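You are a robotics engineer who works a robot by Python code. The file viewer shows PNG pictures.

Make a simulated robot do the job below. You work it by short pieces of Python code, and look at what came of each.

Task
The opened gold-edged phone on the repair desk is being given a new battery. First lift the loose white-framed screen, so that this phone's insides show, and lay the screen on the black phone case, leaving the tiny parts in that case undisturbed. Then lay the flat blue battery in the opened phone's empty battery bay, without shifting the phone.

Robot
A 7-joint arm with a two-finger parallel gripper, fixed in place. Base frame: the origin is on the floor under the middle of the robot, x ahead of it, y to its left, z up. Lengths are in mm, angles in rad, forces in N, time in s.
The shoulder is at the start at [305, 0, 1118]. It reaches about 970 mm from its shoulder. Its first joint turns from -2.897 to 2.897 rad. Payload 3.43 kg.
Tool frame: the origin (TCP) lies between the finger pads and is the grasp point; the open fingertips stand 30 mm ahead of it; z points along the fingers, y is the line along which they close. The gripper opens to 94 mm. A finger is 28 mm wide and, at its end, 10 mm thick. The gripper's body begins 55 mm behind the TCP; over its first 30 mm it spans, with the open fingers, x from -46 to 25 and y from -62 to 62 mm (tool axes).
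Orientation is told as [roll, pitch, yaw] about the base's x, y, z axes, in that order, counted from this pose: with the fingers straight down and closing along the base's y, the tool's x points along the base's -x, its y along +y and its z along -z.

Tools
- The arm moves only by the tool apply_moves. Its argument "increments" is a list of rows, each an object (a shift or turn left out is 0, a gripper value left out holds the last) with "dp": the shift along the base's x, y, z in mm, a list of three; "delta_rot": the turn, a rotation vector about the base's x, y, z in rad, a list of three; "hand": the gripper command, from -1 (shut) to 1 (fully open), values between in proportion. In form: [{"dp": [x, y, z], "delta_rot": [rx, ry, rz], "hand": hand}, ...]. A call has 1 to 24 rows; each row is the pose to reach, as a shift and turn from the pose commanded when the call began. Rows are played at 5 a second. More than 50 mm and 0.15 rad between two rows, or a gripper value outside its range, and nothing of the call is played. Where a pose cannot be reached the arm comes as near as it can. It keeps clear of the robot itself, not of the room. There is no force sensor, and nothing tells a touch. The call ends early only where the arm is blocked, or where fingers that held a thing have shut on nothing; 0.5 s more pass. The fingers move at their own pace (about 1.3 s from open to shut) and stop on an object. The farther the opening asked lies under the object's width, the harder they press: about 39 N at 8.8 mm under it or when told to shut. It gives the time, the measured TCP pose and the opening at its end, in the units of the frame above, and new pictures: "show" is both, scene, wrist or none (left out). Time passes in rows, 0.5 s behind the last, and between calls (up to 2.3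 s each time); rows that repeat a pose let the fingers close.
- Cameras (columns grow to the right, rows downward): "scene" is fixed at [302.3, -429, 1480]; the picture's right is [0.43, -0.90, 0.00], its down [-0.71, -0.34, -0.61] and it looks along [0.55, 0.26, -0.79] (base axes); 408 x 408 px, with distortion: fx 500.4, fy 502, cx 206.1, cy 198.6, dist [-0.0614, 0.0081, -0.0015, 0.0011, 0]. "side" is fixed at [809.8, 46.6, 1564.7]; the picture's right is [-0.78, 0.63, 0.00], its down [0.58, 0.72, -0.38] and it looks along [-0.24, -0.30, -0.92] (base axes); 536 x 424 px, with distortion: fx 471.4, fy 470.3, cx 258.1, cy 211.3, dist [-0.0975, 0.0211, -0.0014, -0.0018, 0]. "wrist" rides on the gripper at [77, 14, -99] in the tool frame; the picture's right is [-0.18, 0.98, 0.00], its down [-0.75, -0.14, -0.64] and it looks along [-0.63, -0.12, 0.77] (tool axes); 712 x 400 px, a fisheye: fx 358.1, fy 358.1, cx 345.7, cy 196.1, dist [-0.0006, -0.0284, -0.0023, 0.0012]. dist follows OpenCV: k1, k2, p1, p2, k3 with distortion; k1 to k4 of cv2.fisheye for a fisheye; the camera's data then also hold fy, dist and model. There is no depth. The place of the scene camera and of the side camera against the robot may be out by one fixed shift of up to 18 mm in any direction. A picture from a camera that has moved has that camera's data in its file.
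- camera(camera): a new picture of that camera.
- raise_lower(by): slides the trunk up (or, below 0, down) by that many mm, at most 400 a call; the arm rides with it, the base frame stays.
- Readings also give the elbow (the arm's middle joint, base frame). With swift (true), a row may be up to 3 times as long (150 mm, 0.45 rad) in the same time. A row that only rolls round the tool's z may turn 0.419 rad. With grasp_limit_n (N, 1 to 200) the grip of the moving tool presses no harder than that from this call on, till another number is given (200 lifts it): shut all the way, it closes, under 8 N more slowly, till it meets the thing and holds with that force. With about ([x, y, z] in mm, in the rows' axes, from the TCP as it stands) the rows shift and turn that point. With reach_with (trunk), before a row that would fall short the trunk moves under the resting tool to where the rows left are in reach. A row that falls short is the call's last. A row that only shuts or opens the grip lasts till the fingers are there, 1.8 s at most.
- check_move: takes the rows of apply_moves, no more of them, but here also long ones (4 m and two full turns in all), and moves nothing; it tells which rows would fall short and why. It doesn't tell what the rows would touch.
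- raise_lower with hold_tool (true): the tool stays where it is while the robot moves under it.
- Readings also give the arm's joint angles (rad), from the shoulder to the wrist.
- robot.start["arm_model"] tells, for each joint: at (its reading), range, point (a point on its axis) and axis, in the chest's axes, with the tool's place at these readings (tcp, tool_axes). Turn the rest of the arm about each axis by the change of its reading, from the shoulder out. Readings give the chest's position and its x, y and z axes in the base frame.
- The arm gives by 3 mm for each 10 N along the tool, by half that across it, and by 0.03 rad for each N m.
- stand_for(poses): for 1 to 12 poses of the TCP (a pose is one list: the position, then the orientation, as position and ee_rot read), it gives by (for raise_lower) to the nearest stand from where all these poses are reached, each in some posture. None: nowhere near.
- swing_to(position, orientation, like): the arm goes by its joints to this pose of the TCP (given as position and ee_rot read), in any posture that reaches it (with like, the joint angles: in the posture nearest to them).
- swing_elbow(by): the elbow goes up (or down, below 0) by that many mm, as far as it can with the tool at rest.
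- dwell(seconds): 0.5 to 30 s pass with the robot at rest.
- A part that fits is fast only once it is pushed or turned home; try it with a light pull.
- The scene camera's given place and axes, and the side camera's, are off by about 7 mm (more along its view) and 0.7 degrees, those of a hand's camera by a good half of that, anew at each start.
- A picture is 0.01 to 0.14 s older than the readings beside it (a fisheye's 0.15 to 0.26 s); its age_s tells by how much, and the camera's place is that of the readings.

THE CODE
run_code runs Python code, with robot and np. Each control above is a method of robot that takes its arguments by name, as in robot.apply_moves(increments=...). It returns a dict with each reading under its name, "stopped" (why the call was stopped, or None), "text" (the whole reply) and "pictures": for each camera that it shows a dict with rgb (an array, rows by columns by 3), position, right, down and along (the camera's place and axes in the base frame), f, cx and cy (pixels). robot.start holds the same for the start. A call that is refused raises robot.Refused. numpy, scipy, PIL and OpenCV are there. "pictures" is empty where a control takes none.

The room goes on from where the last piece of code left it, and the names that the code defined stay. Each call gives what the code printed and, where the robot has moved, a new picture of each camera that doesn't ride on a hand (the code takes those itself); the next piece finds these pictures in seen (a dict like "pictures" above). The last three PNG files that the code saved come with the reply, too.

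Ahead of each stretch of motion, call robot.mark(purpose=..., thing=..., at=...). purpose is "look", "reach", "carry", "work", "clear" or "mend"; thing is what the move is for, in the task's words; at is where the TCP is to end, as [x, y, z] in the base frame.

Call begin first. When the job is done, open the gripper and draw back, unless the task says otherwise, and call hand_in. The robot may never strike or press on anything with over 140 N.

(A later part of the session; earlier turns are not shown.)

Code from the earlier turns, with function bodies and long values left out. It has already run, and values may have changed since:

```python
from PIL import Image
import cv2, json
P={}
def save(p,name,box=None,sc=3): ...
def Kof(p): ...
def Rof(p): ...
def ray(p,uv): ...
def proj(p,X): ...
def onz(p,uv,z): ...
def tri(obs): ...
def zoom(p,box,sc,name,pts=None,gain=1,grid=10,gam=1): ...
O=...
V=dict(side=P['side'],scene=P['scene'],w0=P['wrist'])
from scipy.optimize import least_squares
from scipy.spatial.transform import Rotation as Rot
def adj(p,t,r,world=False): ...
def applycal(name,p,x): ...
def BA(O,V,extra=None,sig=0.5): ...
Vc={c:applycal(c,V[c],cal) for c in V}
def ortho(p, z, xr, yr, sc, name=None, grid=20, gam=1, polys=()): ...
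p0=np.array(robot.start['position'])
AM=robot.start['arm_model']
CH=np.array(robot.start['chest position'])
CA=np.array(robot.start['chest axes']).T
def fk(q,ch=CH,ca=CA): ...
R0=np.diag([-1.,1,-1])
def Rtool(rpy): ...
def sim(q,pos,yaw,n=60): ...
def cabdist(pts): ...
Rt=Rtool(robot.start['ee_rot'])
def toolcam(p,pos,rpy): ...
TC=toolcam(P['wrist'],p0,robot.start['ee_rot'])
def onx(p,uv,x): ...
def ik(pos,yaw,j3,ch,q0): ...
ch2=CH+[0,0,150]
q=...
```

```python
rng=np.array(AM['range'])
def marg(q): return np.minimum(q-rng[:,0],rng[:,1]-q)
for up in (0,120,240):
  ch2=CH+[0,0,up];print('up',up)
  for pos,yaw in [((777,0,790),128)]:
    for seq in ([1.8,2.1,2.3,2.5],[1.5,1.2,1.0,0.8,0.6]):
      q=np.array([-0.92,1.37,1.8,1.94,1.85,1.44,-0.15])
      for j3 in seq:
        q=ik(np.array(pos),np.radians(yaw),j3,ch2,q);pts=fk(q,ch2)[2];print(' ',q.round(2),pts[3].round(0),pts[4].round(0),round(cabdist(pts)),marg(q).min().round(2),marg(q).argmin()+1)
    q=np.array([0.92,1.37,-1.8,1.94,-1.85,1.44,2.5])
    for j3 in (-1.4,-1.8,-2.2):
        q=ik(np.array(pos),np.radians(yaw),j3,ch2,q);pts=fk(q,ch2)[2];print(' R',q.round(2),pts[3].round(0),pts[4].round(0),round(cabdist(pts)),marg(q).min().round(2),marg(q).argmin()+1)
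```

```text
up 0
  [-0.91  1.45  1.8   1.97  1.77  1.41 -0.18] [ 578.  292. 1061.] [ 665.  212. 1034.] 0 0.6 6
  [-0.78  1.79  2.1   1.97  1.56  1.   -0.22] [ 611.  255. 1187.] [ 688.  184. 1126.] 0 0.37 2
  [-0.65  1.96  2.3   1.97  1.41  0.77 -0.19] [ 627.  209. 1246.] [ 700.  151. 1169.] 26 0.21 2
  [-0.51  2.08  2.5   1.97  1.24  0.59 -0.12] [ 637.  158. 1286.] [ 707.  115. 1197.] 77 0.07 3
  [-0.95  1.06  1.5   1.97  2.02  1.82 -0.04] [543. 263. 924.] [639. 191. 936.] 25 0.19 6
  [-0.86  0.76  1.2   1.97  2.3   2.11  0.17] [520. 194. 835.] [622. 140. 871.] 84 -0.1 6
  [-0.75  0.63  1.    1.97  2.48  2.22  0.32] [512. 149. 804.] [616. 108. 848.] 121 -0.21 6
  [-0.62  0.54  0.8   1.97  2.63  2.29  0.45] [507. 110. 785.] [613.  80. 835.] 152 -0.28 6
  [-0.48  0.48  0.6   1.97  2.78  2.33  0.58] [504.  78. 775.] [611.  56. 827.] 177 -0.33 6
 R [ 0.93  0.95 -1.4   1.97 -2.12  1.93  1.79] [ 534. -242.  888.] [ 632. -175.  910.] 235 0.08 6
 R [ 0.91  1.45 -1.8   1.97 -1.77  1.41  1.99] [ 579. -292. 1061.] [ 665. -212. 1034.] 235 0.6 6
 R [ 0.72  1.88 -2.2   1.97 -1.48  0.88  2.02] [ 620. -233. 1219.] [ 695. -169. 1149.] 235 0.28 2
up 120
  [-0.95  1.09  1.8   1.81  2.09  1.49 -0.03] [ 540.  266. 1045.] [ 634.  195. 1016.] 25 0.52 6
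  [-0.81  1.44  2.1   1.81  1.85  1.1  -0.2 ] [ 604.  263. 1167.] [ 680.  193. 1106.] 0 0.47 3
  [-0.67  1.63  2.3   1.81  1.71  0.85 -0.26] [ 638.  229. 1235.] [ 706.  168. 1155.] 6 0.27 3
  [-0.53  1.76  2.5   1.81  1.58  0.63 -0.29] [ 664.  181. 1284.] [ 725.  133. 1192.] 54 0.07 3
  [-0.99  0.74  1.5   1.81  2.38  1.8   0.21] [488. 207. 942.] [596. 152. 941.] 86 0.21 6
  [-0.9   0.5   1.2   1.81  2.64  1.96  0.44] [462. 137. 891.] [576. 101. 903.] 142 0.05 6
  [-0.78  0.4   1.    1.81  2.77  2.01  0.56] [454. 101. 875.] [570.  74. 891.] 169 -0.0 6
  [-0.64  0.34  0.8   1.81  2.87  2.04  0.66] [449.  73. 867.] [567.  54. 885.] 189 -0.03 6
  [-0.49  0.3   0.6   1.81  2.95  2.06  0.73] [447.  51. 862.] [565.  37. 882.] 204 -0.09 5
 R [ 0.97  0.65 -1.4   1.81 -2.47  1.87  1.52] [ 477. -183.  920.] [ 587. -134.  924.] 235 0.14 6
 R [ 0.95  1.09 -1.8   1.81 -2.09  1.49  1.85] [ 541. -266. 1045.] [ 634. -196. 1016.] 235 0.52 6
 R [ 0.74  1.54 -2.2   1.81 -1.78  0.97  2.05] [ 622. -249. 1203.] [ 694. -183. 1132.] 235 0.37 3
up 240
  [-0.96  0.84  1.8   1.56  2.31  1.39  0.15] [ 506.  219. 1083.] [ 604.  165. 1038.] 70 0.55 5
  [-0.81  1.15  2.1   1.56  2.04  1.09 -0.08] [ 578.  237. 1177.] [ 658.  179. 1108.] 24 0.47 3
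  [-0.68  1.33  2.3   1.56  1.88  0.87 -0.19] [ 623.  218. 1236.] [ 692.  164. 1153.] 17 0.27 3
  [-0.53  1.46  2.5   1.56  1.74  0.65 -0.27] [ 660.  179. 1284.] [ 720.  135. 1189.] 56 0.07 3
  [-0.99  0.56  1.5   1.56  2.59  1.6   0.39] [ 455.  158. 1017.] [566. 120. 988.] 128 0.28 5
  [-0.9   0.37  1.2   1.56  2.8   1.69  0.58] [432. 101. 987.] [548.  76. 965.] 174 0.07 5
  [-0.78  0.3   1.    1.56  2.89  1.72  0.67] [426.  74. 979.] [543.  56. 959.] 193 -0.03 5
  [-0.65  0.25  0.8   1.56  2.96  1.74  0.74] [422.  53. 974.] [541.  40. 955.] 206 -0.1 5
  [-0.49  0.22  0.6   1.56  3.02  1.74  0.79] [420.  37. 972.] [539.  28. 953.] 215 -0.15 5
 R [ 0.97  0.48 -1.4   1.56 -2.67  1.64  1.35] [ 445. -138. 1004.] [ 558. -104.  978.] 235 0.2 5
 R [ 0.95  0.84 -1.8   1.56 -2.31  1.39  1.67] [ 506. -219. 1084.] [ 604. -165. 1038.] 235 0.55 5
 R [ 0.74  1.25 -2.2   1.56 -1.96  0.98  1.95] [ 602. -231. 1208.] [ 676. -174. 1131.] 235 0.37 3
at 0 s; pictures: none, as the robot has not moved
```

```python
up=200;ch2=CH+[0,0,up]
qa=sim(robot.start['joint angles'],p0-[0,0,up],0);print(qa.round(2),fk(qa,ch2)[2][3])
for j3 in (1.0,1.1,1.2):
    qb=ik(np.array([705,-240,880.]),np.radians(70),j3,ch2,[-.5,.6,1.2,1.9,2.4,1.9,.8]);print('qb',qb.round(2),marg(qb).min().round(2))
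    if j3==1.1:
      for s_ in np.linspace(0,1,6):
        a,B,pts,_=fk(qa+(qb-qa)*s_,ch2);print('   ',a.round(0),B[:,2].round(2),pts[3].round(0),round(cabdist(pts)))
    q=qb
    for pos,yaw in [((748,-173,757),96),((748,-173,790),96),((777,0,790),128),((777,0,762),128),((733,-434,751),90),((760,-175,757),108)]:
        q=sim(q,np.array(pos)-[0,0,up],np.radians(yaw));pts=fk(q,ch2)[2];print(pos,q.round(2),pts[3].round(0),round(cabdist(pts)),marg(q).min().round(2))
```

```text
[-0.1   1.42  1.72  2.04  1.78  1.51  1.19] [ 703.778    2.038 1250.066]
qb [-0.25  0.4   1.    1.85  2.77  2.04  1.03] -0.04
(748, -173, 757) [-0.36  0.29  0.93  1.57  2.91  1.74  0.88] [445.  19. 939.] 275 -0.04
(748, -173, 790) [-0.36  0.31  0.92  1.65  2.89  1.83  0.86] [450.  21. 941.] 271 -0.03
(777, 0, 790) [-0.61  0.26  0.74  1.66  2.96  1.84  0.74] [426.  52. 935.] 206 -0.1
(777, 0, 762) [-0.61  0.24  0.75  1.59  2.97  1.77  0.75] [423.  49. 934.] 208 -0.11
(733, -434, 751) [0.38 0.7  0.89 0.97 2.62 1.47 0.49] [ 550. -132. 1025.] 357 0.24
(760, -175, 757) [-0.32  0.32  0.9   1.53  2.89  1.73  0.66] [457.  18. 944.] 270 -0.02
qb [-0.31  0.44  1.1   1.85  2.7   2.02  0.97] -0.01
    [ 606. -343. 1016.] [-0.  0. -1.] [ 704.    2. 1250.] 233
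    [ 633. -357. 1007.] [ 0.04 -0.09 -0.99] [ 685.   15. 1179.] 220
    [ 665. -354.  992.] [ 0.08 -0.14 -0.99] [ 653.   26. 1113.] 209
    [ 694. -332.  967.] [ 0.1  -0.14 -0.99] [ 609.   31. 1053.] 204
    [ 711. -292.  929.] [ 0.08 -0.09 -0.99] [ 556.   31. 1002.] 215
    [ 705. -240.  880.] [-0.  0. -1.] [495.  24. 961.] 246
(748, -173, 757) [-0.43  0.33  1.05  1.57  2.86  1.73  0.83] [453.  31. 942.] 262 0.0
(748, -173, 790) [-0.43  0.34  1.04  1.65  2.84  1.82  0.81] [458.  34. 945.] 258 0.02
(777, 0, 790) [-0.7   0.28  0.87  1.66  2.92  1.84  0.7 ] [428.  65. 938.] 198 -0.06
(777, 0, 762) [-0.7   0.27  0.87  1.59  2.93  1.76  0.71] [424.  61. 936.] 201 -0.07
(733, -434, 751) [0.36 0.72 0.95 0.97 2.57 1.46 0.46] [ 557. -129. 1029.] 354 0.29
(760, -175, 757) [-0.39  0.35  1.01  1.53  2.84  1.72  0.62] [465.  29. 947.] 257 0.02
qb [-0.36  0.5   1.2   1.85  2.63  1.99  0.91] 0.02
(748, -173, 757) [-0.5   0.37  1.17  1.57  2.8   1.71  0.78] [463.  45. 948.] 246 0.06
(748, -173, 790) [-0.5   0.39  1.15  1.65  2.78  1.8   0.76] [468.  48. 951.] 241 0.08
(777, 0, 790) [-0.79  0.32  1.01  1.66  2.86  1.82  0.65] [431.  81. 942.] 187 -0.0
(777, 0, 762) [-0.8   0.31  1.01  1.59  2.88  1.75  0.66] [427.  77. 940.] 190 -0.02
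(733, -434, 751) [0.34 0.74 1.02 0.97 2.53 1.44 0.44] [ 563. -127. 1033.] 351 0.34
(760, -175, 757) [-0.45  0.39  1.12  1.53  2.79  1.7   0.57] [474.  42. 952.] 243 0.08
at 0 s; pictures: none, as the robot has not moved
```

```python
for j3 in (None,1.35,1.45):
    qb=sim(qa,np.array([705,-240,880.-up]),np.radians(70)) if j3 is None else ik(np.array([705,-240,880.]),np.radians(70),j3,ch2,[-.5,.6,1.2,1.9,2.4,1.9,.8])
    print('qb',qb.round(2),marg(qb).min().round(2))
    q=qb
    for pos,yaw in [((748,-173,757),96),((777,0,790),128),((777,0,762),128),((733,-434,751),90),((760,-175,757),108)]:
        q=sim(q,np.array(pos)-[0,0,up],np.radians(yaw));pts=fk(q,ch2)[2];print(pos,q.round(2),pts[3].round(0),round(cabdist(pts)),marg(q).min().round(2))
```

```text
qb [-0.41  1.17  1.85  1.85  2.04  1.44  0.39] 0.57
(748, -173, 757) [-0.53  0.99  1.92  1.57  2.18  1.28  0.23] [ 609.  134. 1087.] 102 0.64
(777, 0, 790) [-0.92  1.04  1.91  1.66  2.15  1.32  0.  ] [ 541.  248. 1103.] 35 0.65
(777, 0, 762) [-0.91  1.01  1.93  1.59  2.17  1.28  0.02] [ 539.  239. 1091.] 42 0.63
(733, -434, 751) [0.25 0.99 1.62 0.97 2.05 1.22 0.24] [ 620. -123. 1095.] 334 0.78
(760, -175, 757) [-0.52  0.96  1.87  1.53  2.19  1.3   0.07] [ 605.  128. 1078.] 109 0.67
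qb [-0.43  0.6   1.35  1.85  2.51  1.92  0.79] 0.08
(748, -173, 757) [-0.58  0.47  1.35  1.57  2.68  1.67  0.67] [484.  71. 962.] 214 0.18
(777, 0, 790) [-0.92  0.42  1.24  1.66  2.74  1.78  0.53] [439. 116. 955.] 162 0.12
(777, 0, 762) [-0.92  0.4   1.25  1.59  2.76  1.71  0.55] [436. 112. 952.] 166 0.1
(733, -434, 751) [0.31 0.77 1.13 0.97 2.45 1.42 0.4 ] [ 573. -124. 1041.] 346 0.41
(760, -175, 757) [-0.52  0.47  1.29  1.53  2.69  1.66  0.48] [491.  64. 965.] 215 0.18
qb [-0.45  0.69  1.45  1.85  2.42  1.86  0.71] 0.15
(748, -173, 757) [-0.61  0.55  1.47  1.57  2.59  1.62  0.59] [504.  90. 977.] 187 0.27
(777, 0, 790) [-0.98  0.51  1.39  1.66  2.63  1.73  0.43] [450. 148. 970.] 137 0.23
(777, 0, 762) [-0.98  0.5   1.41  1.59  2.65  1.67  0.45] [447. 142. 967.] 142 0.21
(733, -434, 751) [0.29 0.8  1.2  0.97 2.39 1.39 0.38] [ 581. -122. 1048.] 343 0.47
(760, -175, 757) [-0.56  0.55  1.4   1.53  2.6   1.62  0.41] [508.  80. 977.] 192 0.26
at 0 s; pictures: none, as the robot has not moved
```

```python
robot.mark(purpose='reach',thing='loose white-framed screen',at=[748,-173,757])
r=robot.raise_lower(by=200,hold_tool=True);print(r['text'])
qb=ik(np.array([715,-240,880.]),np.radians(70),1.37,ch2,[-.5,.6,1.2,1.9,2.4,1.9,.8])
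RD={'w0':robot.start}
def grab(name,r):
    global last
    c=robot.camera(camera='wrist');V[name]=c['pictures']['wrist'];RD[name]=r;last=r
    return V[name]
if not r['stopped']:
    r=robot.swing_to(position=[715,-240,880],orientation=[0,0,float(np.radians(70))],like=[float(a) for a in qb]);print(r['text'])
    zoom(grab('w1',r),(0,0,712,400),2,'a.png',grid=20)
```

```text
clock: 3.6
position: [606.1, -343.3, 1014.9]
ee_rot: [0.002, 0.003, -0.002]
gripper_width: 93.9
joint angles: [-0.096, 1.421, 1.712, 2.061, 1.775, 1.522, 1.161]
elbow: [701.2, -1.5, 1251.1]
trunk travel left (down, up): [-433.0, 57.0]
chest position: [315.7, -0.4, 1315.3]
chest axes: [[1.0, 0.0, -0.0079], [0.0, 1.0, 0.0002], [0.0079, -0.0002, 1.0]]
clock: 6.3
position: [715.0, -239.0, 880.3]
ee_rot: [0.001, 0.002, 1.216]
gripper_width: 93.9
joint angles: [-0.459, 0.827, 1.562, 1.85, 2.297, 1.763, 0.611]
elbow: [586.8, 96.4, 1046.9]
trunk travel left (down, up): [-433.0, 57.0]
chest position: [315.7, 1.4, 1316.3]
chest axes: [[1.0, 0.0001, -0.0078], [-0.0001, 1.0, 0.0], [0.0078, 0.0, 1.0]]
at 6 s; pictures: scene, side, a.png
```

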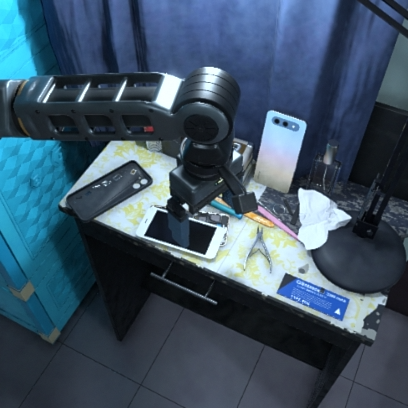

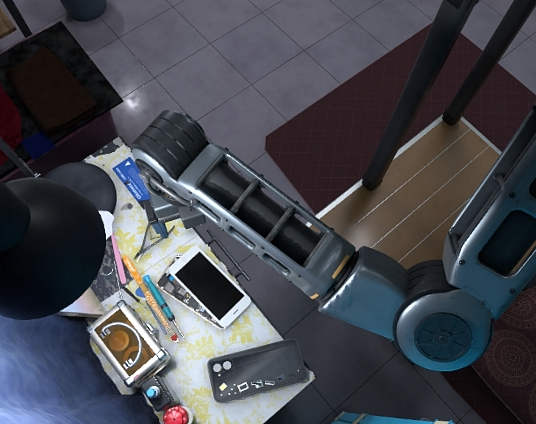

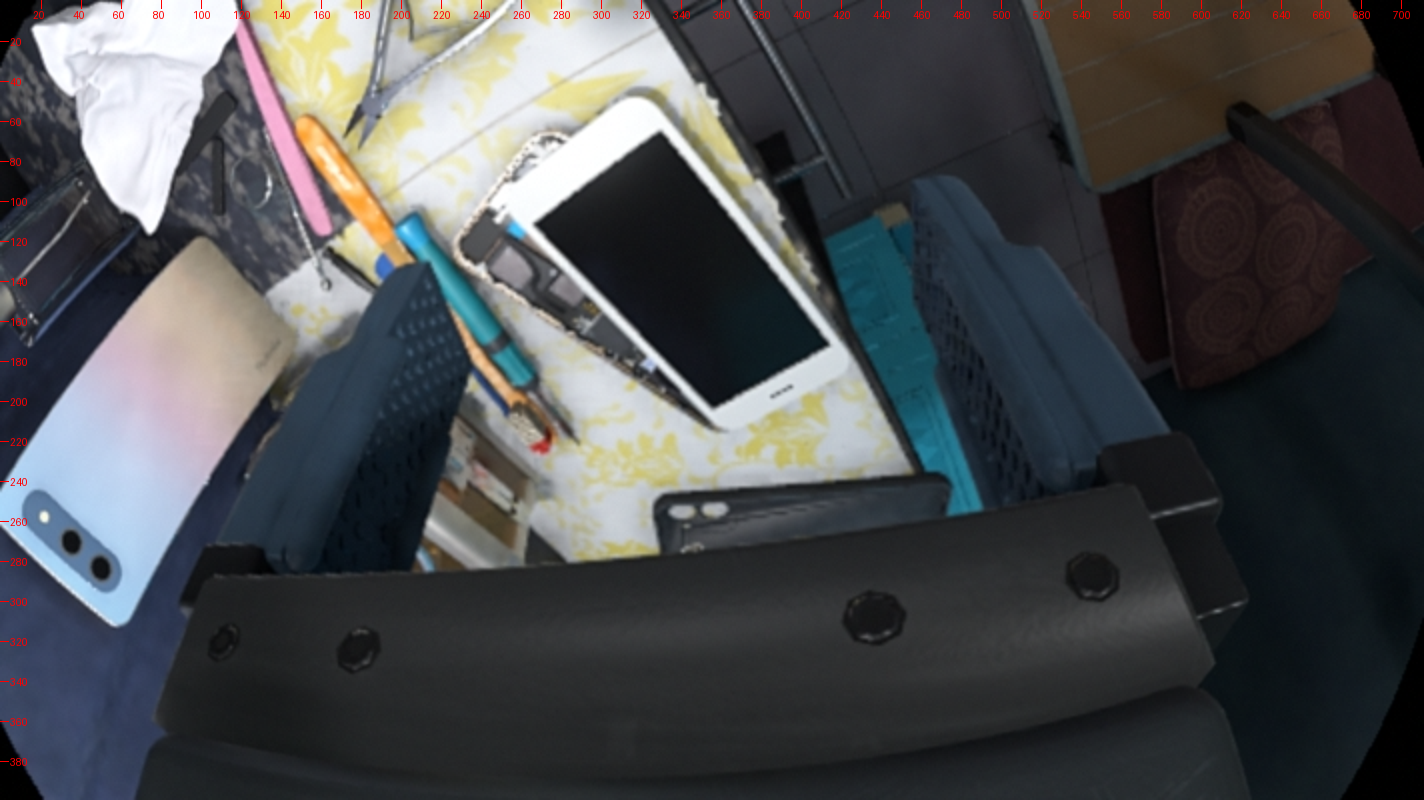

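```python
def avg(cam,n=8):
    ps=[robot.camera(camera=cam)['pictures'][cam] for _ in range(n)]
    p=dict(ps[-1]);A=np.array([q['rgb'] for q in ps],float);p['rgb']=A.mean(0);p['sd']=A.std(0).mean();return p
def grab(name,r):
    global last
    V[name]=avg('wrist');RD[name]=r;last=r
    return V[name]
grab('w1',r);print(V['w1']['sd'],V['w1']['position'],toolcam(V['w1'],r['position'],r['ee_rot'])['position'])
S1=avg('side');C1=avg('scene');print(S1['sd'],C1['sd'])
zoom(V['w1'],(215,30,445,230),7,'a.png')
zoom(C1,(125,190,240,270),12,'b.png')
zoom(V['w1'],(315,220,490,285),8,'c.png',gam=.6)
```

```text
2.275113401941022 [ 674.9 -307.9  978.1] [ 78.735  13.764 -97.629]
0.6902568619167605 0.7060902898111923
at 6 s; pictures: a.png, b.png, c.png
```

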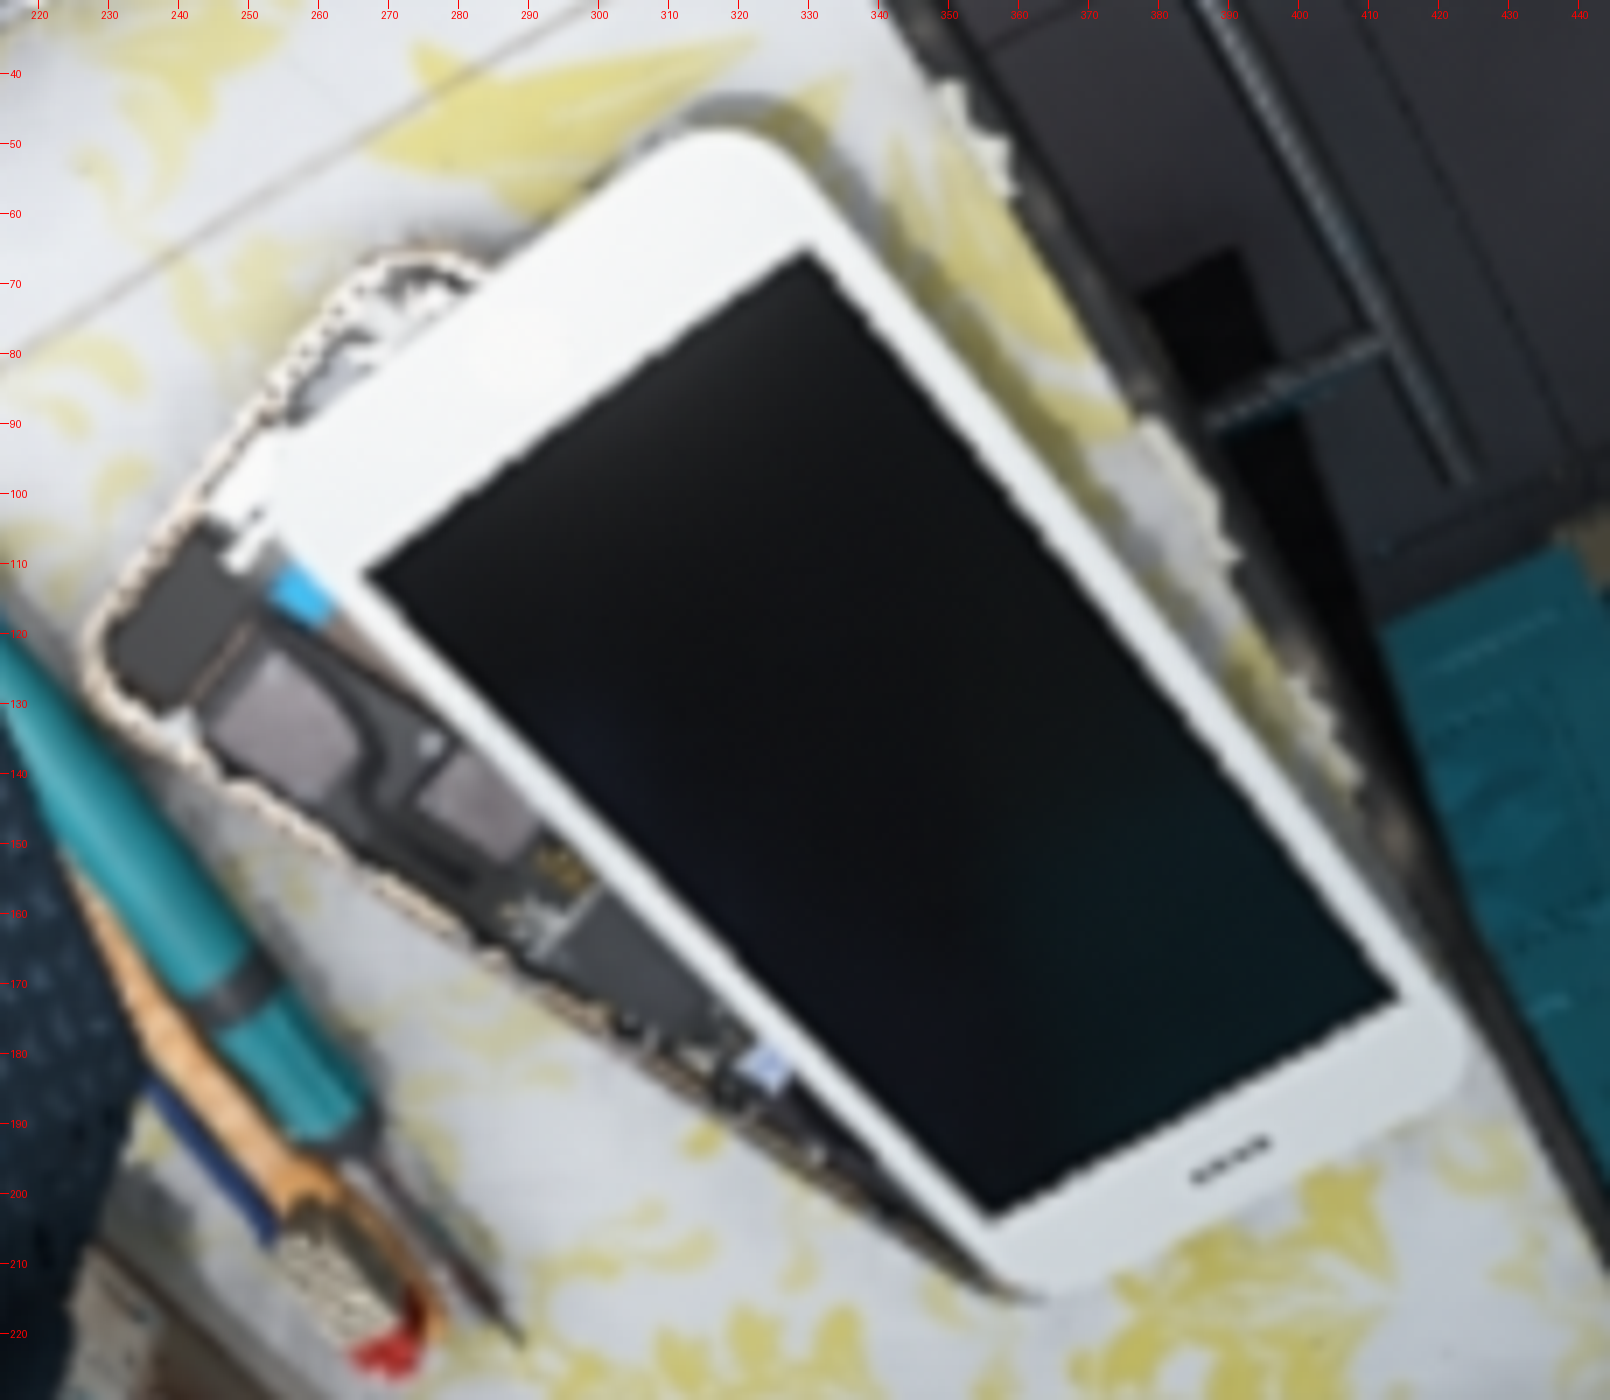

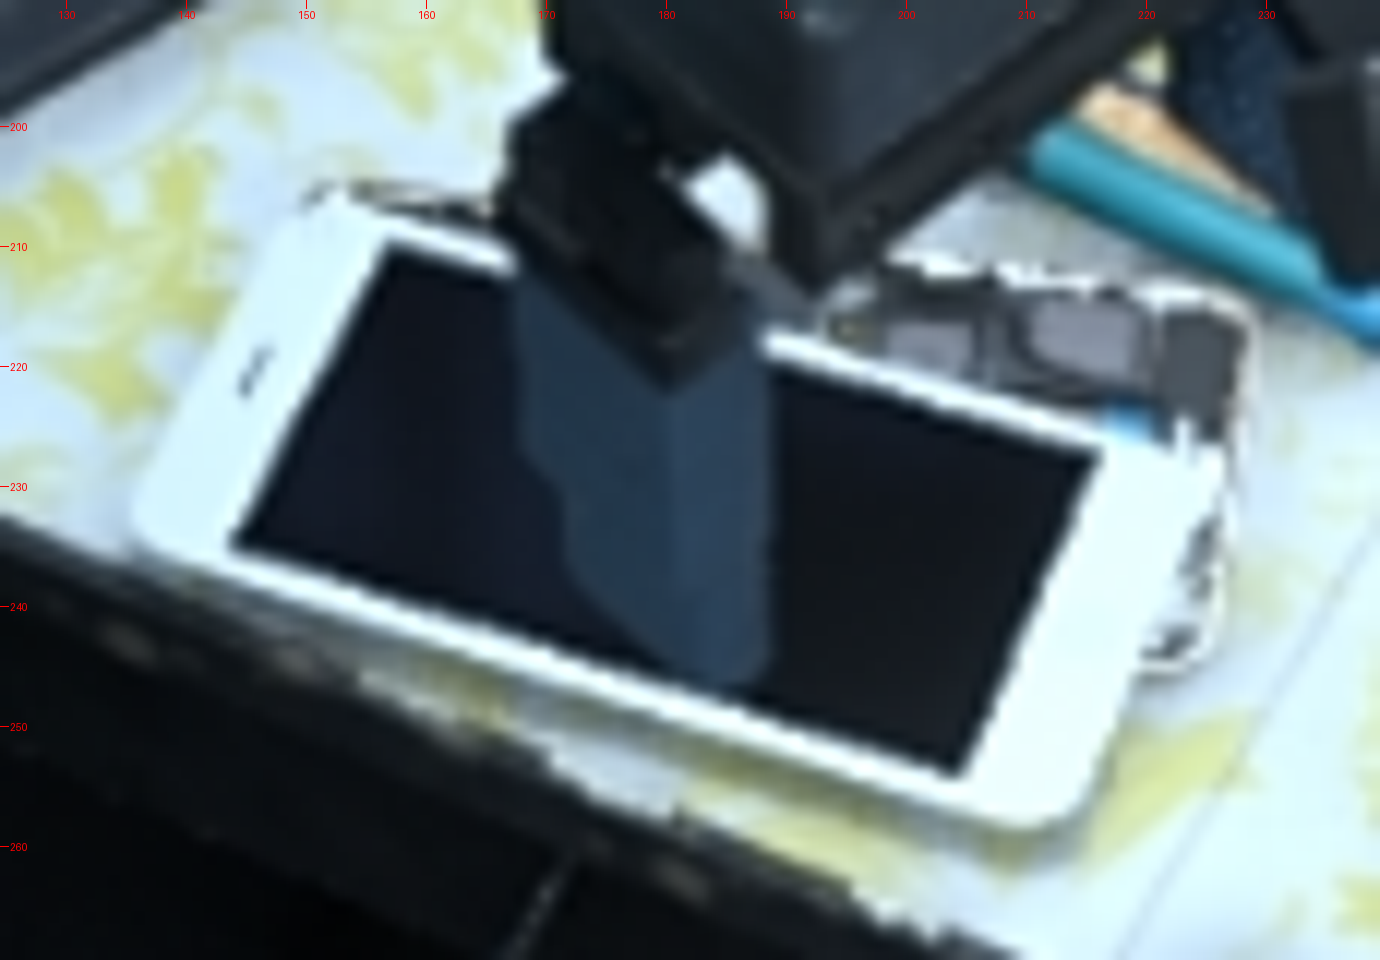

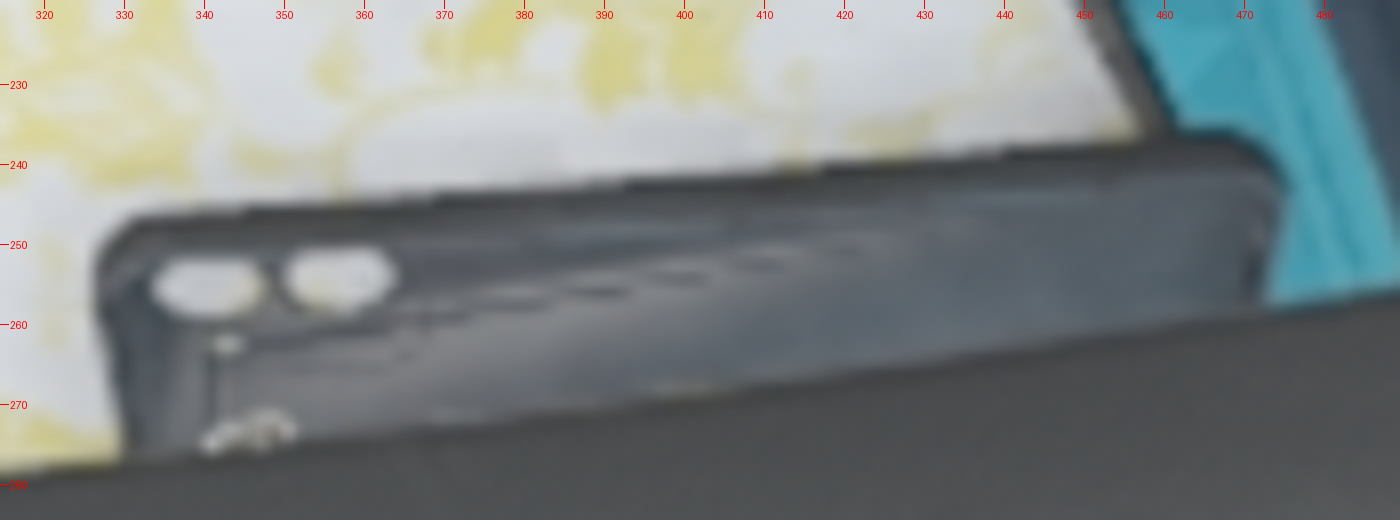

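```python
cmd=dict(p=np.array([715,-240,880.]),R=Rot.from_euler('z',70,degrees=True),w=94.)
def hand(w): return float(np.clip(w/47-1,-1,1))
def rowsto(pos,R,n,w=None,ease=True):
    rv=(R*cmd['R'].inv()).as_rotvec();dp=np.array(pos,float)-cmd['p'];rows=[]
    for k in range(1,n+1):
        s_=k/n
        if ease: s_=s_*s_*(3-2*s_)
        row=dict(dp=[float(a) for a in dp*s_],delta_rot=[float(a) for a in rv*s_])
        if w is not None: row['hand']=hand(w)
        rows.append(row)
    return rows
def RZ(y): return Rot.from_euler('z',y,degrees=True)
def report(r):
    pts=fk(r['joint angles'],np.array(r['chest position']))[2]
    print('t',r['clock'],'stop',r['stopped'],'pos',r['position'],'rot',r['ee_rot'],'w',r['gripper_width'],'q',r['joint angles'],'elbow',r['elbow'],'chest',r['chest position'],'cab',round(cabdist(pts)))
def go(pos,R,n,w=None,**kw):
    if not isinstance(R,Rot): R=RZ(R)
    r=robot.apply_moves(increments=rowsto(pos,R,n,w),**kw)
    cmd['p']=np.array(pos,float);cmd['R']=R
    if w is not None: cmd['w']=w
    report(r);return r
print(robot.camera(camera='wrist')['text'])
r=go([740,-195,815],90,6,w=82)
zoom(grab('w2',r),(0,0,712,400),2,'a.png',grid=20)
print(toolcam(V['w2'],r['position'],r['ee_rot'])['position'],toolcam(V['w2'],cmd['p'],cmd['R'].as_euler('xyz'))['position'])
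```

```text
taken
t 7.9 stop None pos [739.9, -195.6, 814.7] rot [0.001, -0.003, 1.569] w 82.0 q [-0.578, 0.784, 1.644, 1.73, 2.367, 1.632, 0.415] elbow [563.9, 123.5, 1032.4] chest [315.7, 1.5, 1316.3] cab 126
[ 77.631  14.158 -98.219] [ 78.5  14.3 -97.7]
at 8 s; pictures: scene, side, a.png
```

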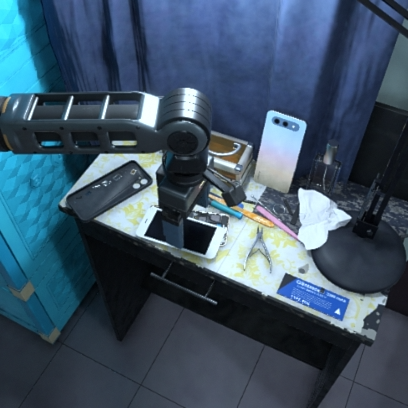

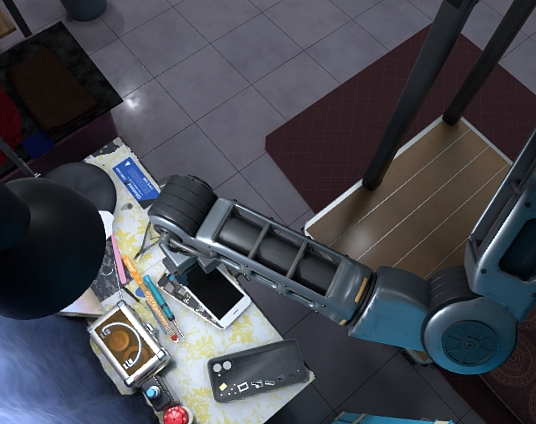

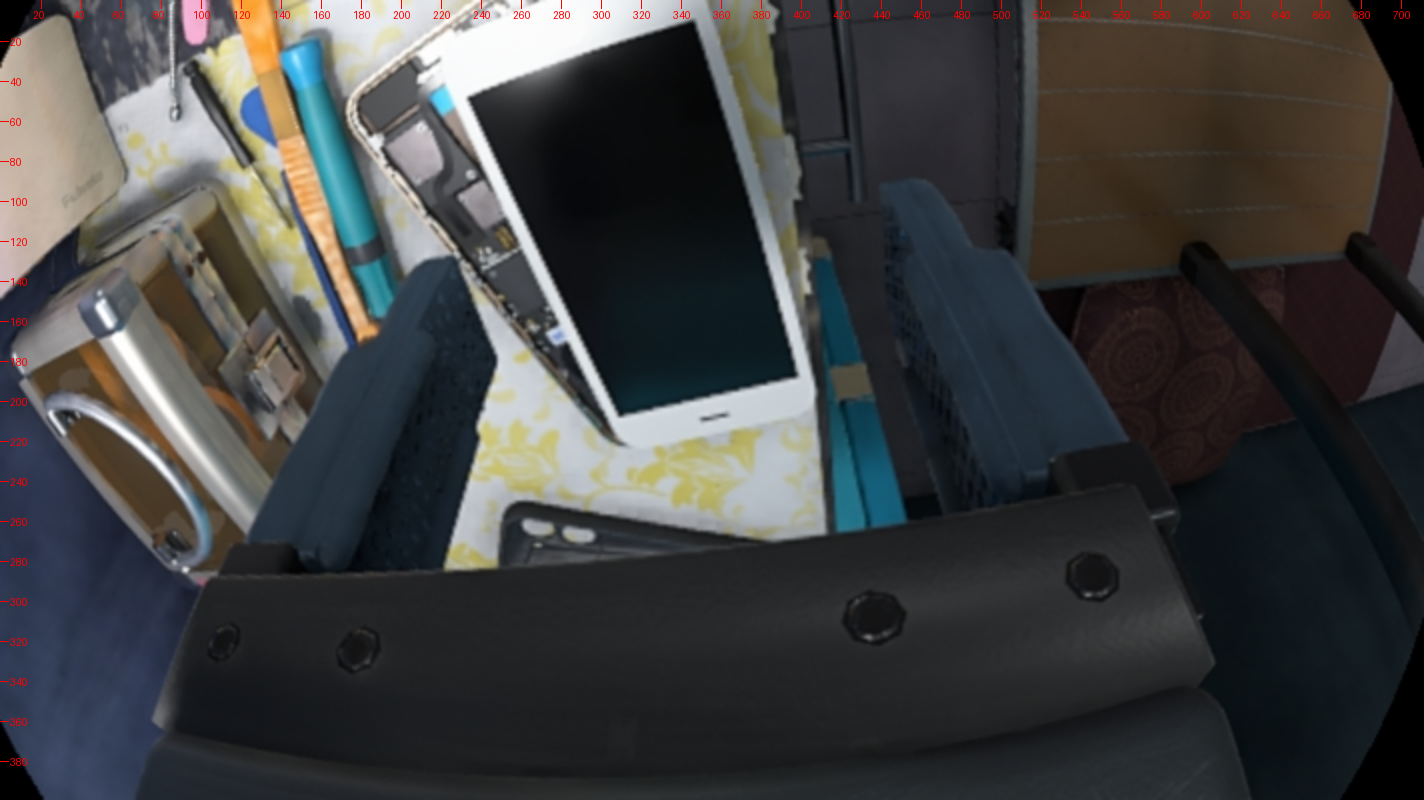

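```python
from scipy.ndimage import map_coordinates, gaussian_filter
V['side']=S1;V['scene']=C1
def gray(p): return np.asarray(p['rgb'],float).mean(2)
def edgepts(p,uvs,img=None,half=3.5,sign=0):
    # uvs: polyline of predicted points; returns subpixel edge points
    g=gray(p) if img is None else img
    t=np.gradient(uvs,axis=0);t/=np.linalg.norm(t,axis=1)[:,None];n=np.c_[-t[:,1],t[:,0]]
    s_=np.arange(-half-2,half+2.01,.1);out=[];st=[]
    for u,nn in zip(uvs,n):
        q=u+s_[:,None]*nn;v=map_coordinates(g,[q[:,1],q[:,0]],order=3,prefilter=False,mode='nearest');d=np.gradient(v)
        d=np.abs(d) if sign==0 else d*sign
        i=20+np.argmax(d[20:-20]);w=np.clip(d[i-15:i+16]-.3*d[i],0,None)
        out.append(u+nn*(w@s_[i-15:i+16])/max(w.sum(),1e-9));st.append(d[i]*10)
    return np.array(out),np.array(st)
def fitplane_rays(p,uv):
    d=ray(p,uv);w=np.ones(len(d),bool);best=None
    rs=np.random.RandomState(0)
    for _ in range(100):
        i,j=rs.choice(len(d),2,replace=False);n=np.cross(d[i],d[j]);n/=np.linalg.norm(n);m=np.abs(d@n)*p['f']<.45
        if best is None or m.sum()>best.sum(): best=m
    for _ in range(3):
        n=np.linalg.svd(d[best])[2][2];best=np.abs(d@n)*p['f']<.5
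    return n,best
def quad(p,c,img=None,half=3,thr=15):
    c=np.array(c,float)
    for it in range(2):
        ds=ray(p,c);ns=[];inl=[]
        for i in range(4):
            s_=np.linspace(.07,.93,60)[:,None];uv=proj(p,p['position']+100*(ds[i]*(1-s_)+ds[(i+1)%4]*s_))
            ok=(uv[:,0]>3)&(uv[:,1]>3)
            e,st=edgepts(p,uv[ok],img,half);n,m=fitplane_rays(p,e[st>thr]);ns.append(n);inl.append(m.sum())
        c=[]
        for i in range(4):
            d=np.cross(ns[i-1],ns[i]);d*=np.sign(d@ds[i]);c.append(proj(p,p['position']+100*d/np.linalg.norm(d)))
        c=np.array(c);half=2
    return c,inl
init={'w1':[(329.8,64.7),(266,111.4),(356.2,204.3),(415,172.3)],'w2':[(347,10),(233.5,47.5),(309,207.5),(398.5,187.5)],
'side':[(199.1,251.2),(174.6,274.3),(219.1,319.8),(243.8,295)],'scene':[(204.7,254.3),(216.5,227),(157,209.6),(143.5,235.1)]}
for v,c in init.items():
    c2,inl=quad(V[v],c);print(v,c2.round(2).tolist(),inl)
    for k,uv in zip('ABCD',c2): O.setdefault(k,{})[v]=tuple(uv)
O['spk']['w1']=(390.2,195.3);O['spk']['w2']=(357,208.2)
O['H3']['w1']=(342.8,262.4)
cal,X,sd,s=BA(O,V,sig=.4);print(cal,s.cost)
for i,k in enumerate(X): print(k,X[k].round(1),sd[21+3*i:24+3*i].round(1))
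Vc={c:applycal(c,V[c],cal) for c in V}
zd=X['gray'][2]
ims=[ortho(Vc[c],zd,(690,880),(-330,-10),2.2) for c in ('side','scene','w0','w1','w2')]
Image.fromarray(np.vstack([np.hstack(ims[:2]),np.hstack(ims[2:4]),np.hstack([ims[4],ims[4]*0])])).save('a.png')
```

```text
w1 [[329.8, 64.49], [265.97, 111.77], [355.81, 204.31], [414.74, 172.15]] [np.int64(60), np.int64(60), np.int64(60), np.int64(60)]
w2 [[346.65, 9.47], [233.03, 48.03], [309.06, 207.83], [398.76, 187.84]] [np.int64(60), np.int64(60), np.int64(60), np.int64(60)]
side [[199.09, 251.05], [174.1, 274.2], [218.92, 320.1], [243.96, 295.32]] [np.int64(60), np.int64(60), np.int64(60), np.int64(60)]
scene [[204.66, 254.47], [216.09, 227.45], [156.96, 209.53], [143.56, 235.04]] [np.int64(60), np.int64(37), np.int64(60), np.int64(60)]
[ 2.752  3.383  3.871 -0.001 -0.    -0.001 -0.368 -0.941 -1.391 -0.002  0.003  0.011  1.754 -0.262  5.292 -0.     0.006 -0.009  3.62  -3.281  8.652] 26.39790221110229
A [ 729.6 -235.   727.3] [1.1 0.8 5.9]
C [ 779.5 -109.   727.3] [1.3 1.3 5.8]
D [ 716.7 -116.   728.3] [1.  1.1 5.8]
spk [ 747.  -103.3  728.2] [1.2 1.3 5.8]
H1 [833.2 -48.2 719.9] [1.7 1.7 6. ]
H2 [816.9 -40.4 719.7] [1.7 1.7 6. ]
H3 [837.3 -35.9 720.6] [1.7 1.8 5.9]
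gold [844.5 -16.3 721.5] [1.8 1.9 6. ]
b1 [ 718.4 -493.1  721.4] [1.9 1.8 6.5]
b2 [ 761.5 -492.9  722.8] [2.1 1.9 6.5]
b3 [ 762.2 -376.2  721.4] [1.7 1.3 6.2]
b4 [ 718.8 -375.9  721.5] [1.5 1.1 6.2]
tri [ 730.6 -481.8  722.6] [1.9 1.8 6.4]
gray [ 779.1 -401.1  719.6] [1.8 1.4 6.3]
dot [ 770.6 -512.1  720.1] [2.2 2.  6.5]
p1 [ 750.  -352.6  721.6] [1.6 1.1 6.2]
p2 [ 735.1 -309.   721.8] [1.4 0.9 6.1]
apex [ 785.8 -315.5  723.6] [1.6 1.1 6.1]
B [ 792.5 -228.1  726.8] [1.5 1.1 6.1]
at 8 s; pictures: a.png
```

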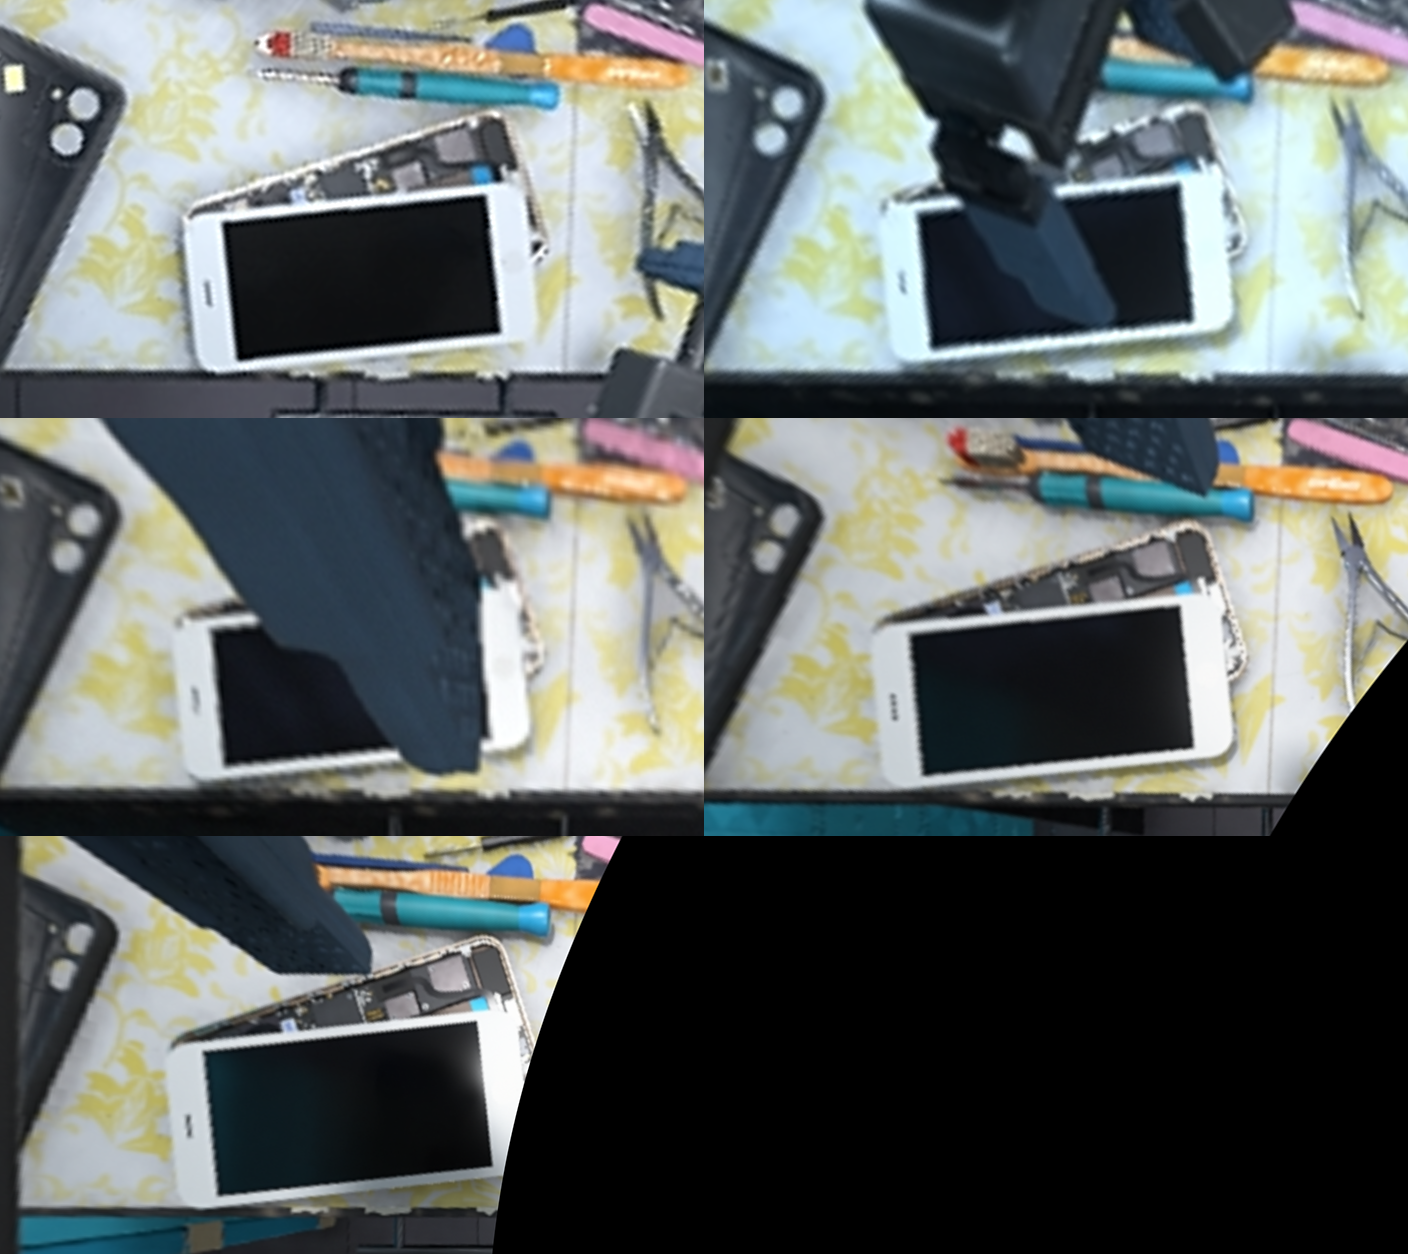

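```python
def yel(a):
    a=np.asarray(a,float);return (a[...,0]+a[...,1]-2*a[...,2])/(a.sum(-1)+30)
def patch(p,c,z,h,sc=2,img=None):
    xs=c[0]+np.arange(h,-h-1e-6,-1/sc);ys=c[1]+np.arange(h,-h-1e-6,-1/sc);YY,XX=np.meshgrid(ys,xs)
    uv=proj(p,np.c_[XX.ravel(),YY.ravel(),np.full(XX.size,z)]).astype('float32').reshape(*XX.shape,2)
    return cv2.remap(np.asarray(p['rgb'],'float32'),uv[...,0],uv[...,1],cv2.INTER_CUBIC)
def match(pa,pb,c,z,h=10,sr=3,sc=3,feat=yel,blur=.8,minb=70):
    A=patch(pa,c,z,h,sc);B=patch(pb,c,z,h+sr,sc);k=int(sr*sc)
    if A.mean(2).min()<minb or B[k:-k,k:-k].mean(2).min()<minb: return None
    a=gaussian_filter(feat(A),blur*sc).astype('float32');b=gaussian_filter(feat(B),blur*sc).astype('float32')
    m=cv2.matchTemplate(b,a,cv2.TM_CCOEFF_NORMED);i,j=np.unravel_index(m.argmax(),m.shape)
    if min(i,j)==0 or max(i,j)==m.shape[0]-1: return None
    w=m[i-1:i+2,j-1:j+2].astype(float);g=np.array([w[2,1]-w[0,1],w[1,2]-w[1,0]])/2
    xy=(w[2,2]+w[0,0]-w[0,2]-w[2,0])/4;H=np.array([[w[2,1]+w[0,1]-2*w[1,1],xy],[xy,w[1,2]+w[1,0]-2*w[1,1]]]);d=-np.linalg.solve(H,g)
    return np.array([c[0]-(i+d[0]-k)/sc,c[1]-(j+d[1]-k)/sc,z]),m[i,j],a.std()
DP=[(745,-70),(760,-60),(735,-78),(758,-78),(805,-80),(825,-85),(810,-100),(830,-105),(850,-80),(785,-68),(722,-40),(815,-125),(845,-100),(790,-82),(738,-265),(790,-280),(765,-285),(812,-278),(720,-300),(715,-330),(740,-332),(800,-345),(815,-335),(780,-365),(765,-380),(795,-385),(735,-515),(715,-512),(885,-30),(885,25),(865,-60),(850,35)]
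def deskmatch(views,ref=('w1','side')):
    for i,c in enumerate(DP):
        k='d%d'%i
        if k not in O:
            for rf in ref:
                m=match(Vc[rf],Vc[rf],c,zd)
                if m is not None and m[2]>.012: O[k]={rf:tuple(proj(Vc[rf],[*c,zd]))};break
        if k not in O: continue
        rf=list(O[k])[0];c=onz(Vc[rf],O[k][rf],zd)
        for v in views:
            if v==rf: continue
            m=match(Vc[rf],Vc[v],c,zd)
            if m is not None and m[1]>.93: O[k][v]=tuple(proj(Vc[v],m[0]))
            else: O[k].pop(v,None)
deskmatch(list(V));print({k:list(o) for k,o in O.items() if k[0]=='d'})
def BA2(extra=None,sp=.4,sr=.001,views=None):
    ks=[k for k in O if len(O[k])>1];ws=[v for v in V if v[0]=='w']
    X0=np.array([tri([(applycal(c,V[c],cal),uv) for c,uv in O[k].items()])[0] for k in ks])
    pri=np.r_[[3]*3,[.0045]*3,[5]*3,[.008]*3,[5]*3,[.008]*3,[8]*3];n0=22+6*len(ws)
    sg=np.array([.2 if (k[0]=='d' and k!='dot') or k in 'ABCD' or k[0]=='q' else .5 for k in ks]);dk=[i for i,k in enumerate(ks) if k[0]=='d']
    def cams(x):
        Vc={c:applycal(c,V[c],x) for c in V}
        for j,v in enumerate(ws): Vc[v]=adj(Vc[v],x[22+6*j:25+6*j],x[25+6*j:28+6*j],True)
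        return Vc
    I={c:[i for i,k in enumerate(ks) if c in O[k]] for c in V};U={c:np.array([O[ks[i]][c] for i in I[c]]) for c in V}
    def f(x):
        Vc=cams(x);X=x[n0:].reshape(-1,3);r=[x[:21]/pri,x[22:n0]/np.tile([sp]*3+[sr]*3,len(ws)),(X[dk,2]-x[21])/.05]
        for c in V:
            if I[c]: r.append(((np.atleast_2d(proj(Vc[c],X[I[c]]))-U[c])/sg[I[c],None]).ravel())
        if extra: r.append(extra(x,dict(zip(ks,X))))
        return np.concatenate(r)
    s=least_squares(f,np.r_[cal[:21],zd,np.zeros(6*len(ws)),X0.ravel()],loss='soft_l1',f_scale=2,x_scale='jac')
    cov=np.linalg.inv(s.jac.T@s.jac)
    print('cost',round(s.cost,1),'n',len(s.fun)-len(s.x),'wcal',s.x[:3].round(2),(s.x[3:6]*1e3).round(1),'zd',s.x[21].round(2),np.sqrt(cov[21,21]).round(2))
    for j,v in enumerate(ws): print(' ',v,s.x[22+6*j:25+6*j].round(2),(s.x[25+6*j:28+6*j]*1e3).round(1))
    return s.x[:21],s.x[21],dict(zip(ks,s.x[n0:].reshape(-1,3))),cams(s.x)
cal,zd,X,Vc=BA2()
for k in ['A','B','C','D','H1','b1','b2','b3','b4']: print(k,X[k].round(1))
tcs=[toolcam(V[v],RD[v]['position'],RD[v]['ee_rot']) for v in RD]
TC=dict(tcs[0])
for k in('position','right','down','along'): TC[k]=np.mean([t[k] for t in tcs],0)
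print(TC['position']);T2=applycal('w',TC,cal);print(T2['position'],onz(T2,[(214,130.3),(236.7,181),(456,90),(456.7,148)],30))
zoom(V['w2'],(165,30,325,230),7,'a.png',gam=.8)
zoom(V['w2'],(390,70,510,200),9,'b.png',gam=.5,gain=1.4)
```

```text
{'dot': ['side', 'scene', 'w0'], 'd0': ['w1', 'side', 'scene', 'w0', 'w2'], 'd1': ['w1', 'side', 'scene', 'w0', 'w2'], 'd2': ['w1', 'side', 'scene', 'w0', 'w2'], 'd3': ['w1', 'scene', 'w0', 'w2'], 'd4': ['w1', 'side', 'scene', 'w0', 'w2'], 'd5': ['w1', 'side', 'scene', 'w2'], 'd6': ['w1', 'side', 'scene', 'w2'], 'd7': ['w1', 'side'], 'd8': ['w1', 'side', 'scene'], 'd9': ['w1', 'side', 'scene', 'w0', 'w2'], 'd10': ['w1', 'side', 'scene', 'w0', 'w2'], 'd11': ['w1', 'side'], 'd12': ['w1', 'side'], 'd13': ['w1', 'side', 'scene', 'w0', 'w2'], 'd14': ['w1', 'side', 'scene', 'w0'], 'd15': ['w1', 'side', 'w0'], 'd16': ['w1', 'side', 'scene', 'w0'], 'd17': ['w1', 'side', 'w0'], 'd21': ['side', 'scene', 'w0'], 'd22': ['w1', 'side', 'scene', 'w0'], 'd23': ['side', 'scene', 'w0'], 'd25': ['side', 'scene', 'w0'], 'd26': ['side', 'scene', 'w0'], 'd28': ['side', 'scene', 'w0'], 'd30': ['w1', 'side']}
cost 52.7 n 207 wcal [1.68 2.94 4.21] [-3.1  1.6 -0.4] zd 721.32 3.79
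  w0 [-0.1   0.03  0.15] [-0.1  0.4 -0.3]
  w1 [ 0.88  0.1  -0.21] [ 0.6  0.5 -2.2]
  w2 [-0.65 -0.12  0.04] [-0.7 -0.8  3.9]
A [ 729.5 -235.3  729.3]
B [ 792.1 -228.8  729. ]
C [ 779.6 -110.   728.4]
D [ 717.  -116.8  729.5]
H1 [832.8 -49.2 721.9]
b1 [ 718.3 -492.7  722.7]
b2 [ 761.3 -492.4  724.2]
b3 [ 761.8 -376.2  723.1]
b4 [ 718.7 -375.9  723. ]
[ 77.726  13.682 -97.957]
[ 72.546  14.422 -96.624] [[ 13.292 -52.852  30.   ]
 [-14.405 -52.595  30.   ]
 [ 12.833  47.243  30.   ]
 [-14.604  47.065  30.   ]]
at 8 s; pictures: a.png, b.png
```

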